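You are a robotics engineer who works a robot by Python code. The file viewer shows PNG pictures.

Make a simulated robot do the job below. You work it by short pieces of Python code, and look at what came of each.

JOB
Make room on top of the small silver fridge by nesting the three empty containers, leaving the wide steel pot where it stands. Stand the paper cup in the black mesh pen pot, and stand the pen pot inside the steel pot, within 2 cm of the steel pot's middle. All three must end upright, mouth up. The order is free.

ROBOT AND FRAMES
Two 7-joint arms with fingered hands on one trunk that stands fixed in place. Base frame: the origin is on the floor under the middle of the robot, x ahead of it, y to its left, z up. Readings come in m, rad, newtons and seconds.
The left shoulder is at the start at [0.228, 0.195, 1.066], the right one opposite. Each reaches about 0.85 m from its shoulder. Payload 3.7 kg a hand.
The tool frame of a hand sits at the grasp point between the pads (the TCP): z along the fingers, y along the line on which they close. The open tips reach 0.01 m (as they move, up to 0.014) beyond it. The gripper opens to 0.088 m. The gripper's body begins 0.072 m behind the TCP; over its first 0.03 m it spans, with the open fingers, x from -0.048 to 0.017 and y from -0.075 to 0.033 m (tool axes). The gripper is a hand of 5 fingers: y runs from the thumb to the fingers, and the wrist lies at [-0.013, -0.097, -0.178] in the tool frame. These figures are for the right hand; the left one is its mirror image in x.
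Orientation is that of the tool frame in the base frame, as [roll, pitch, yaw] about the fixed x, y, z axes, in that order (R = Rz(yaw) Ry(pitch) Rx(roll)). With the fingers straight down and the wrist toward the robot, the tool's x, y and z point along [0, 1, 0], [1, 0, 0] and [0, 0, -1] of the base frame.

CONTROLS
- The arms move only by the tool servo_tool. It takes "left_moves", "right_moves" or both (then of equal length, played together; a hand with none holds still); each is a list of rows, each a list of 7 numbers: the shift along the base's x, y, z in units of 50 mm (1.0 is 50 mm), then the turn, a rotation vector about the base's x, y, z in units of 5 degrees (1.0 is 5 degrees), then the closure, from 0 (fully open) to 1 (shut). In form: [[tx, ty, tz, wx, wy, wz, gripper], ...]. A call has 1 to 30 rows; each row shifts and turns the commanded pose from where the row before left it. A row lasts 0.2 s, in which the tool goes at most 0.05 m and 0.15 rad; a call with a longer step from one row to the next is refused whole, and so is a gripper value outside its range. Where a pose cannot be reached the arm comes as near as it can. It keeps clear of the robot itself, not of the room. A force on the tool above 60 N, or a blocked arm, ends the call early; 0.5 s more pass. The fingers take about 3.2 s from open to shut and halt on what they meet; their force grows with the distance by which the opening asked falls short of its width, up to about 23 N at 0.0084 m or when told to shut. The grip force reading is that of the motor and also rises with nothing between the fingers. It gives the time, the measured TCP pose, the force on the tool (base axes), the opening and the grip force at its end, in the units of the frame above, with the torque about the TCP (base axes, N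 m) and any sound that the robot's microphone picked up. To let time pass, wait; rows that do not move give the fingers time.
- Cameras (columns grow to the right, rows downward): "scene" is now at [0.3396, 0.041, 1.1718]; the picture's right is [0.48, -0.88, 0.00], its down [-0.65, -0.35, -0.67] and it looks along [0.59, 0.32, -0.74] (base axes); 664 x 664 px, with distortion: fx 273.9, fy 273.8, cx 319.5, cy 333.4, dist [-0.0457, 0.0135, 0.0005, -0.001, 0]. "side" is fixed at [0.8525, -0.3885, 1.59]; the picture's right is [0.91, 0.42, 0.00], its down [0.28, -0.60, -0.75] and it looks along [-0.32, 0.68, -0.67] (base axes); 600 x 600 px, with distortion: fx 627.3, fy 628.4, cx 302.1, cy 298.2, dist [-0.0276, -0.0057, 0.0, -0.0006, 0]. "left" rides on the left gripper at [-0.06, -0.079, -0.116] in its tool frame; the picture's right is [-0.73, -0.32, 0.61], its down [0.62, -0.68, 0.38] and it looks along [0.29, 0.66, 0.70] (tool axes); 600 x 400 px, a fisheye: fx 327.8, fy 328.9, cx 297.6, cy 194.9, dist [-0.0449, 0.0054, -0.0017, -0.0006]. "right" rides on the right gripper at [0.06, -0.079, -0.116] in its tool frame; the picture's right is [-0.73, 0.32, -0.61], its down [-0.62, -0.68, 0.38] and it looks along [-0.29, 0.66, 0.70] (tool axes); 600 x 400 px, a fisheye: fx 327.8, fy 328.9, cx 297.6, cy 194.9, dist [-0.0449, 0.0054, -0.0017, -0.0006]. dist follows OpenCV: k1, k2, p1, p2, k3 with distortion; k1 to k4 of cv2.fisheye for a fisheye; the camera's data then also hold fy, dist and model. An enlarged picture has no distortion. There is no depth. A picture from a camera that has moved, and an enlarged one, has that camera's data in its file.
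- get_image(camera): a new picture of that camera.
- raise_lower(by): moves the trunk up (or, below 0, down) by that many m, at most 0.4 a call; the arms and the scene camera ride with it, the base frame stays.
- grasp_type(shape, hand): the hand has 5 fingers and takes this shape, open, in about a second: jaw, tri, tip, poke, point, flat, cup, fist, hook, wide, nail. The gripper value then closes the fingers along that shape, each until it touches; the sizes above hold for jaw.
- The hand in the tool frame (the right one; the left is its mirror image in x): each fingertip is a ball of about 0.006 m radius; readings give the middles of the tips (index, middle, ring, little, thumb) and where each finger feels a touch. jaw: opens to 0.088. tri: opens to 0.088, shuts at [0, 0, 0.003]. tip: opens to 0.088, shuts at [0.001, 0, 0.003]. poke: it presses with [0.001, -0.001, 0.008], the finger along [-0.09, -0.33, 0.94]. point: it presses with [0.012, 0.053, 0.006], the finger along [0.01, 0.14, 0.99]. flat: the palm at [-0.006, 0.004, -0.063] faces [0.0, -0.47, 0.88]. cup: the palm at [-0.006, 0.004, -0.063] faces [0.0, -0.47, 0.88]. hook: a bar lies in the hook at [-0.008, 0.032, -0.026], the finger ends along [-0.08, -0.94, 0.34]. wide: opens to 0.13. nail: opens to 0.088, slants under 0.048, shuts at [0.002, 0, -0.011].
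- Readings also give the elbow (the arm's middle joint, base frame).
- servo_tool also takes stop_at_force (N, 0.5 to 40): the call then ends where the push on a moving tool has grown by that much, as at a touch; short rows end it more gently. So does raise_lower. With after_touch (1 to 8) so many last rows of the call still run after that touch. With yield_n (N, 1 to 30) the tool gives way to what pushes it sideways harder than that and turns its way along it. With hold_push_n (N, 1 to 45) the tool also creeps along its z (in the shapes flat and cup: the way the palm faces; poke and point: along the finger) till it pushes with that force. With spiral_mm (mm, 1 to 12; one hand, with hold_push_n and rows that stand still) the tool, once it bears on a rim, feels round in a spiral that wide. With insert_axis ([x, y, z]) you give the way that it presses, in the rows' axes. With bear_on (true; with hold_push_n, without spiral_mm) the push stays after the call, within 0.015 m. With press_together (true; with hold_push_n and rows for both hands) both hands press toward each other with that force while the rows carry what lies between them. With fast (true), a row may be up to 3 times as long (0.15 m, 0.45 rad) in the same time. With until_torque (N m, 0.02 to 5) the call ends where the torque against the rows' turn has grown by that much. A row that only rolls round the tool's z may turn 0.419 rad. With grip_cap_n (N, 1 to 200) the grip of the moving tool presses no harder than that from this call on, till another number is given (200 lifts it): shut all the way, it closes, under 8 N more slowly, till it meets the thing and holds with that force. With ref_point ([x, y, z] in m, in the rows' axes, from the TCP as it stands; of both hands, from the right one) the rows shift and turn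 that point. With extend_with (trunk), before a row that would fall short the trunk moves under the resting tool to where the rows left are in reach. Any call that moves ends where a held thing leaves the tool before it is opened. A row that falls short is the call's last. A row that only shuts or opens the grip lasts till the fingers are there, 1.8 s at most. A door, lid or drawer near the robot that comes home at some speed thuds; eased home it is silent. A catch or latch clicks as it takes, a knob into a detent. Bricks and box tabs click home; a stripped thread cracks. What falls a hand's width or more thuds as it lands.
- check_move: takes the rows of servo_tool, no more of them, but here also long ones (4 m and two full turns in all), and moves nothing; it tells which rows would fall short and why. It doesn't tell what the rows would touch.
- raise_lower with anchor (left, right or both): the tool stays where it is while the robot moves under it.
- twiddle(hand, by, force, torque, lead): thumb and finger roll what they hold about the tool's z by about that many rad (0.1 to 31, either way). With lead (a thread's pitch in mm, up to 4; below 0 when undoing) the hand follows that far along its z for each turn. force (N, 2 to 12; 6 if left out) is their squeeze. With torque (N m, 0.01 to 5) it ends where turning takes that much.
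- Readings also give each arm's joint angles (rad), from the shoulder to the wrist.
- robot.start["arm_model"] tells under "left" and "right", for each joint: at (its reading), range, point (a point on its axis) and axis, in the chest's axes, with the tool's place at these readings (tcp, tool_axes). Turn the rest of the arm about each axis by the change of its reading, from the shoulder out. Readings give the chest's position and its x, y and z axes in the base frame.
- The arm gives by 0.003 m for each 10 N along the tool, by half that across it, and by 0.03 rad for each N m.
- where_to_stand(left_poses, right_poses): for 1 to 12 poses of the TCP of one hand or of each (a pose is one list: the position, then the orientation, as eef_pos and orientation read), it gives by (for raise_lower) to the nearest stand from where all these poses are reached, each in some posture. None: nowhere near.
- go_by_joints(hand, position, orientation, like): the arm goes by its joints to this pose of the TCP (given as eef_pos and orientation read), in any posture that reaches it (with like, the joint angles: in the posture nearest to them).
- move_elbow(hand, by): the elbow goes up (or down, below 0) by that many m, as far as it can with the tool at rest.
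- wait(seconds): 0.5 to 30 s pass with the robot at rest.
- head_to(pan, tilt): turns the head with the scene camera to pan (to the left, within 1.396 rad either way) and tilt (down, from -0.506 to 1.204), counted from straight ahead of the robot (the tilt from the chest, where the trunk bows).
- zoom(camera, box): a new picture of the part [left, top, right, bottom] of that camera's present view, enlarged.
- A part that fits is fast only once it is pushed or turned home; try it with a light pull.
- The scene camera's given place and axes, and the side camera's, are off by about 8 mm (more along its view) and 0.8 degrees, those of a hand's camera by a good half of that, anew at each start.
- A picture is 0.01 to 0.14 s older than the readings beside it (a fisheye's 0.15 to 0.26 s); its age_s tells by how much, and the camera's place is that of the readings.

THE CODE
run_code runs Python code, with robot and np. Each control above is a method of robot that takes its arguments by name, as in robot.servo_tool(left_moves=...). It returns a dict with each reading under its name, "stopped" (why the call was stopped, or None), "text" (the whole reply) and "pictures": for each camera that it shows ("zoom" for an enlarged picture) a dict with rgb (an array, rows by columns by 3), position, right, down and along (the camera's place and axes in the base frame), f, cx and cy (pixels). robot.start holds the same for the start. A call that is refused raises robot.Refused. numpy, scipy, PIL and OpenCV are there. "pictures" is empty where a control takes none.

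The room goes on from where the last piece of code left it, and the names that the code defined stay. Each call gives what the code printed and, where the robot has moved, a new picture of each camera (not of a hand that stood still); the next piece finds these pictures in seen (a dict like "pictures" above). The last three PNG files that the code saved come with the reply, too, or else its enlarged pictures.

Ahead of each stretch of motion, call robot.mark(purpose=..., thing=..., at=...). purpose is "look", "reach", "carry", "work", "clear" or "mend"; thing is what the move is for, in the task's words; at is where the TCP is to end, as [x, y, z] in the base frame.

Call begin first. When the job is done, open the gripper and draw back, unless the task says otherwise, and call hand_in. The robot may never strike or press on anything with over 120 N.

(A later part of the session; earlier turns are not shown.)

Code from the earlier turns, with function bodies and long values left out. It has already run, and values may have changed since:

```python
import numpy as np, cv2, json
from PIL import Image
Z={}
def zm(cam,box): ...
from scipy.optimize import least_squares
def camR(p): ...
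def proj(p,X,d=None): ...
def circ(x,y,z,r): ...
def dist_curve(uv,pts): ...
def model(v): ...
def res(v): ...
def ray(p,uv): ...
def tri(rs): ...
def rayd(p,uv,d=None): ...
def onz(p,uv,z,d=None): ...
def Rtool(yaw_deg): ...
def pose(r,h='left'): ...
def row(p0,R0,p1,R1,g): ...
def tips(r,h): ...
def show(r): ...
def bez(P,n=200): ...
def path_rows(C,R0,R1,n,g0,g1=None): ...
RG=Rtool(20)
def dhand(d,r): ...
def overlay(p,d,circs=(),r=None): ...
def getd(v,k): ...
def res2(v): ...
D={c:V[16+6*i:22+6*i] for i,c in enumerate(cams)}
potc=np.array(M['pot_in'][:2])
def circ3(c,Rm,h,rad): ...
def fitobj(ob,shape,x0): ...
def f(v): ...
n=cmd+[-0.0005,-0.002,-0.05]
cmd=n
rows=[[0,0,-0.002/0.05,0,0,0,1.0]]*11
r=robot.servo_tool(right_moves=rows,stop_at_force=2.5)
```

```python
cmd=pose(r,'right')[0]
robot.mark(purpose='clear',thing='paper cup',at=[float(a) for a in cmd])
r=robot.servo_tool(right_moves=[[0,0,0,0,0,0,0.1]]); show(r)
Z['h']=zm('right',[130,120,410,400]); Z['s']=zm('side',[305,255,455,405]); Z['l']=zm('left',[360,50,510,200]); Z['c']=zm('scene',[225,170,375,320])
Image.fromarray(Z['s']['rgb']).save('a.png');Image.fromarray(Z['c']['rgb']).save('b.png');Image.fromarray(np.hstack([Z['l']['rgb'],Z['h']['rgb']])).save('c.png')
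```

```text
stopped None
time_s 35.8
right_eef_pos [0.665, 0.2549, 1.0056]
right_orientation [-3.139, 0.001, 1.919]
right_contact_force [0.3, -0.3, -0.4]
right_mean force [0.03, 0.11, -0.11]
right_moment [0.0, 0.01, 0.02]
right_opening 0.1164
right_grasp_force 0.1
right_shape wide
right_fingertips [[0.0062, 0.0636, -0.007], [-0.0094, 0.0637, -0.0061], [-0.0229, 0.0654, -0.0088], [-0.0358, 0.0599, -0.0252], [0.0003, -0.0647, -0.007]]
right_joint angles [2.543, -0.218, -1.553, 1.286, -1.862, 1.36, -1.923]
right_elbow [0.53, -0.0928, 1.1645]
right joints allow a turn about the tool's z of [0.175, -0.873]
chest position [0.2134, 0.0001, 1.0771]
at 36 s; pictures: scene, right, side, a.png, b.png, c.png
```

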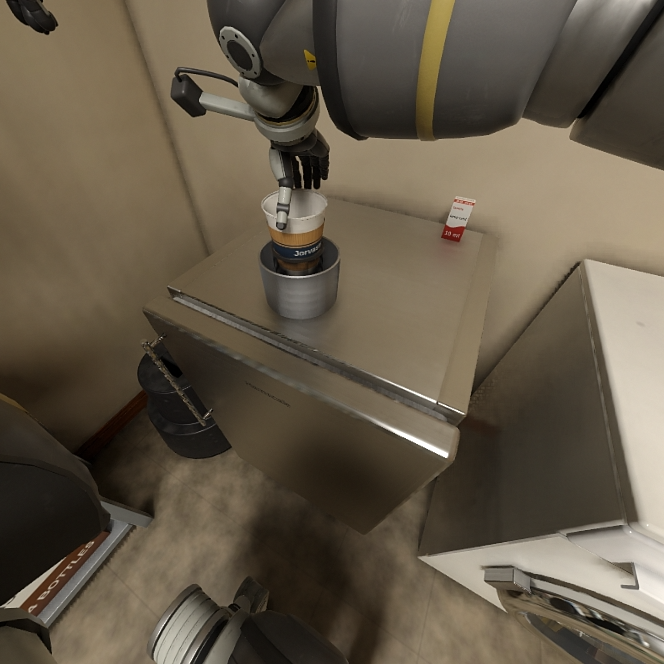

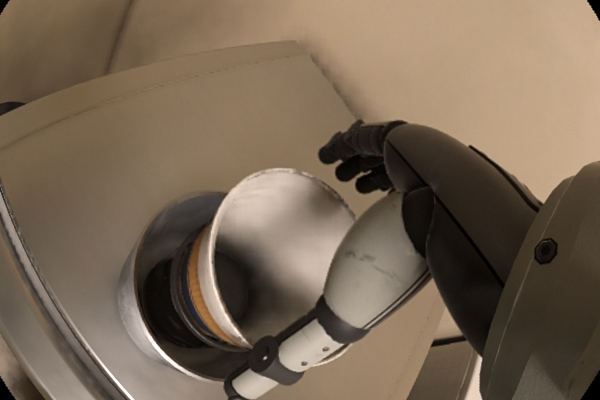

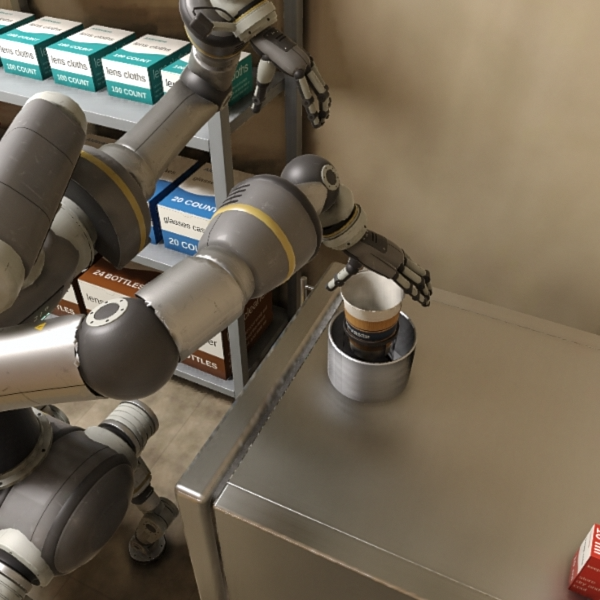

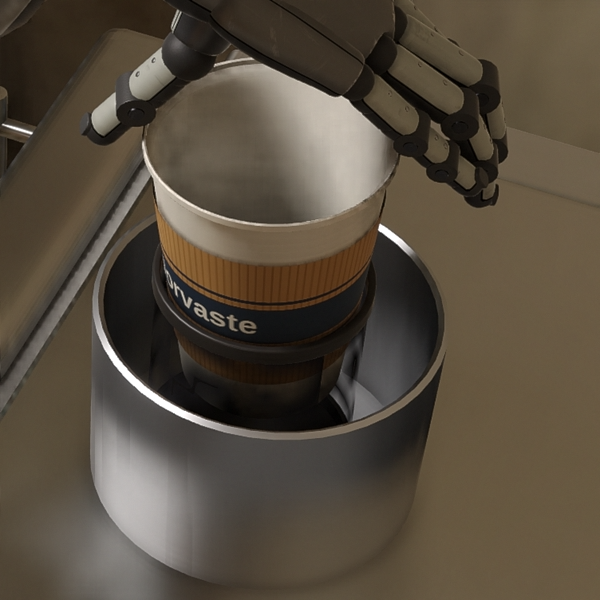

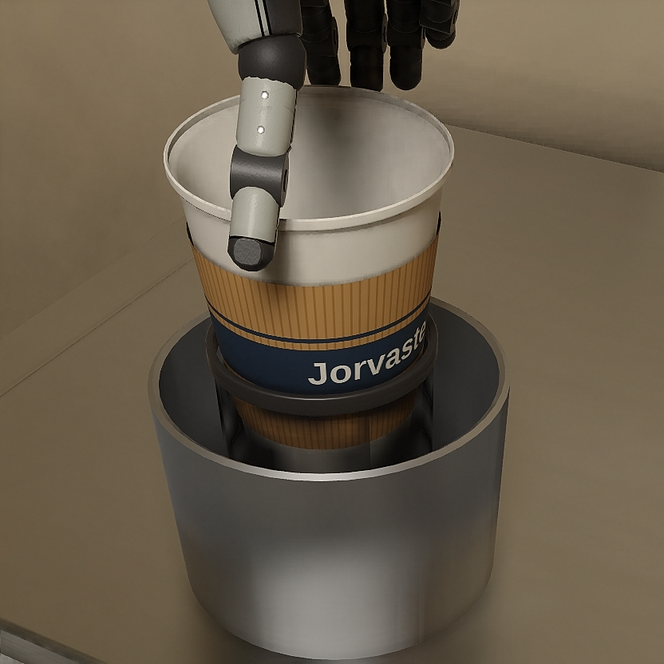

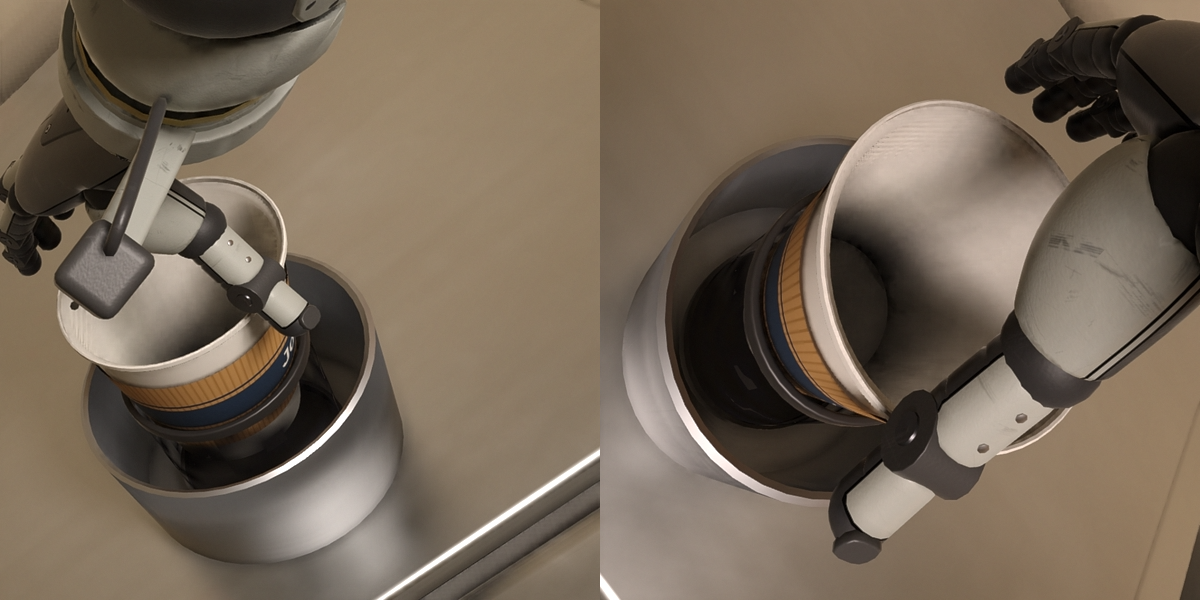

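```python
cmd=pose(r,'right')[0]
n=np.array([0.62,0.07,1.09])
C=bez([cmd,cmd+[0,0,0.05],cmd+[0,0,0.08],n+[0.02,0.08,0],n])
rows=path_rows(C,RG,RG,11,0.1,0.0)
chk=robot.check_move(right_moves=rows)['text']; print(chk)
if chk.startswith('every row'):
    robot.mark(purpose='clear',thing='paper cup',at=[float(a) for a in n])
    r=robot.servo_tool(right_moves=rows); show(r); cmd=n
    Z['s']=zm('side',[305,255,455,405]); Z['l']=zm('left',[360,50,510,200]); Z['c']=zm('scene',[225,175,375,325])
```

```text
every row is in reach
right fingertips at the last pose, as now bent (base frame): [[0.678, 0.098, 1.098], [0.683, 0.084, 1.097], [0.689, 0.071, 1.1], [0.688, 0.057, 1.116], [0.559, 0.049, 1.098]]
stopped None
time_s 38.4
right_eef_pos [0.6198, 0.0696, 1.0915]
right_orientation [-3.141, 0.001, 1.919]
right_contact_force [0.1, -1.0, 0.1]
right_moment [0.01, -0.03, 0.04]
right_opening 0.1298
right_grasp_force 0.1
right_shape wide
right_fingertips [[0.0054, 0.0698, -0.0127], [-0.0103, 0.0707, -0.0103], [-0.0232, 0.0711, -0.0144], [-0.0379, 0.0642, -0.0296], [0.0004, -0.0699, -0.0127]]
right_joint angles [2.669, 0.339, -1.408, 1.878, -1.686, 1.511, -1.908]
right_elbow [0.5177, -0.2793, 1.2102]
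right joints allow a turn about the tool's z of [1.222, -0.873]
chest position [0.2124, -0.0, 1.0776]
at 38 s; pictures: scene, right, side, 131_zoom.png, 132_zoom.png, 133_zoom.png
```

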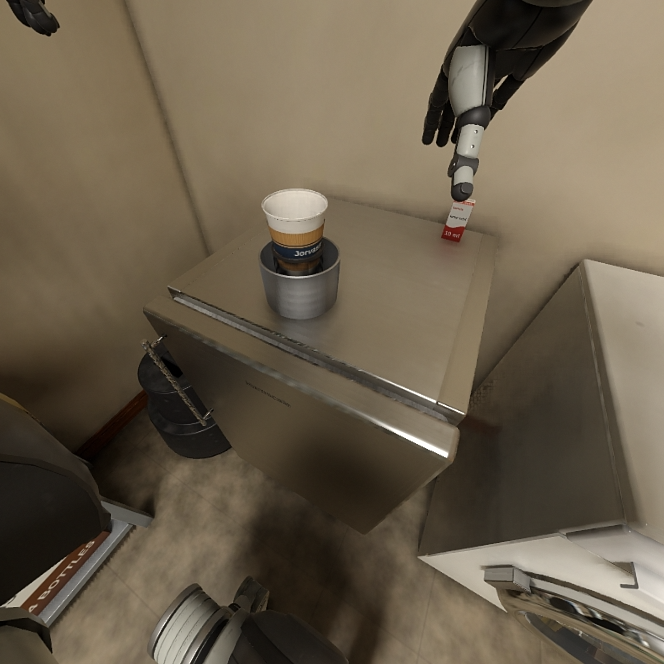

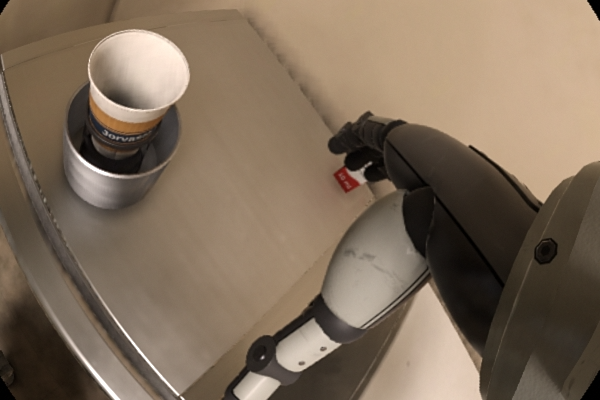

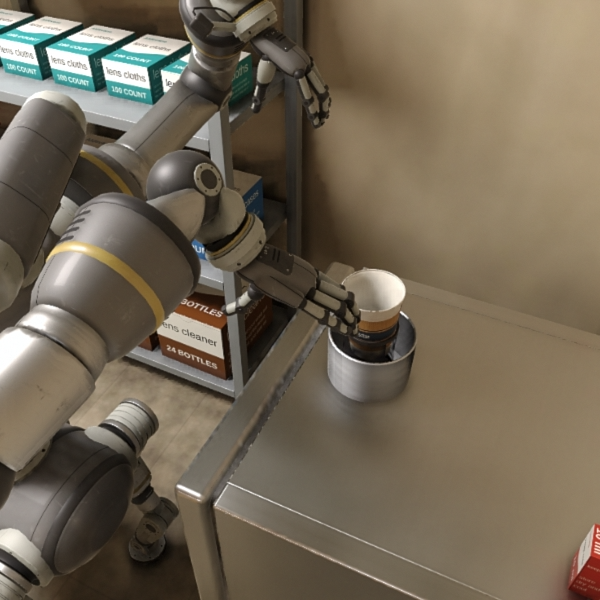

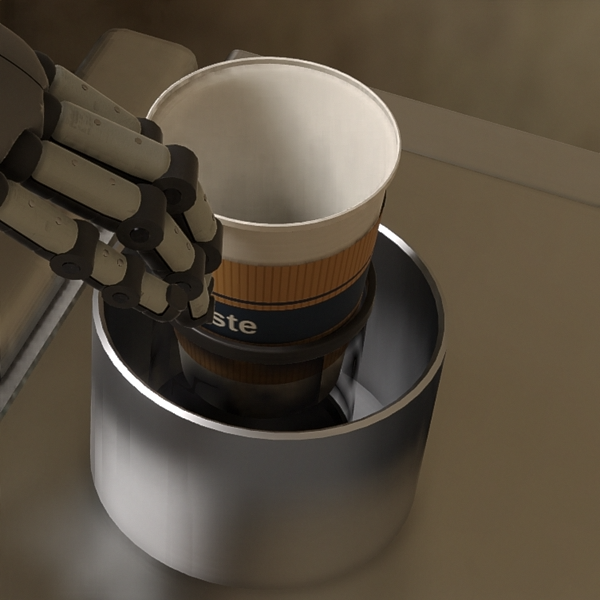

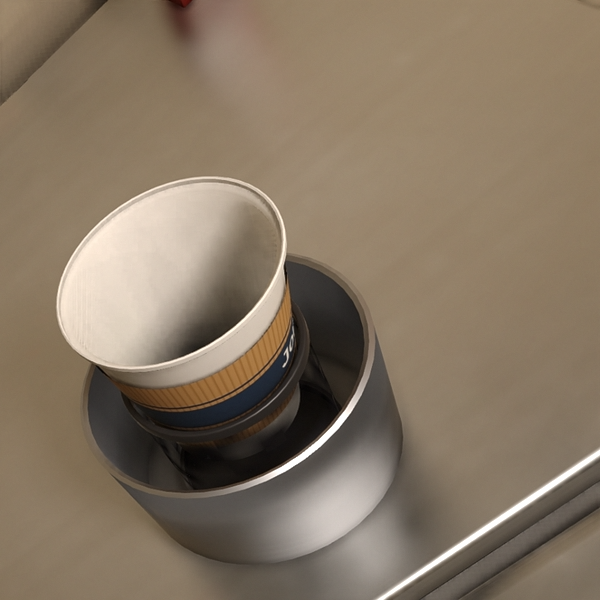

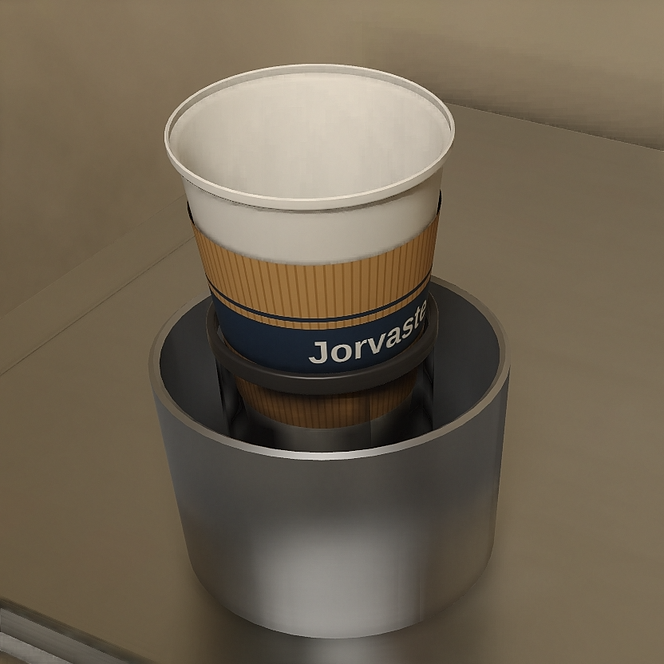

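```python
def fitc(ob,x0):
    s=least_squares(lambda v:np.concatenate([dist_curve(proj(p,circ(v[0],v[1],v[2]+h,rad),d),pts) for p,d,h,rad,pts in ob]),x0); return s.x.round(4),s.fun.round(1)
a=fitc([(Z['s'],D['side'],0,0.062,[(104,297),(437,322),(280,431)]),(Z['c'],D['scene'],0,0.062,[(159,366),(500,362),(325,452)])],[0.665,0.25,0.934]); print('pot rim',a)
b=fitc([(Z['s'],D['side'],0,0.0411,[(376,285)]),(Z['s'],D['side'],-0.0052,0.0409,[(268,365)]),(Z['c'],D['scene'],0,0.0411,[(206,326),(438,320)]),(Z['c'],D['scene'],-0.0052,0.0409,[(318,393)])],[0.665,0.25,0.95]); print('pen rim',b)
c=fitc([(Z['s'],D['side'],0,0.0454,[(262,56),(402,148),(275,227)]),(Z['c'],D['scene'],0,0.0454,[(164,138),(315,64),(455,127),(305,205)])],[0.665,0.25,1.017]); print('cup rim',c)
print('pen off pot',np.linalg.norm(a[0][:2]-b[0][:2]),'pot moved',np.linalg.norm(a[0][:2]-potc),'cup lean',np.degrees(np.arctan2(np.linalg.norm((c[0]-b[0])[:2]),(c[0]-b[0])[2])))
```

```text
pot rim (array([0.6654, 0.2512, 0.9343]), array([-1.1, -1. ,  0. ,  0.7,  0.7, -0.2]))
pen rim (array([0.6619, 0.2513, 0.9501]), array([-0.4,  1.1,  0.3, -0.4, -0.8]))
cup rim (array([0.6594, 0.2499, 1.0157]), array([ 1.7,  1.3, -0.5, -1.1,  8.1, -0.2,  8.7]))
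pen off pot 0.0035014282800022683 pot moved 0.0005340116049245022 cup lean 2.5010041688310576
at 38 s; pictures: none, as the robot has not moved
```

Request:
hand_in()

```text
Handed in.
```

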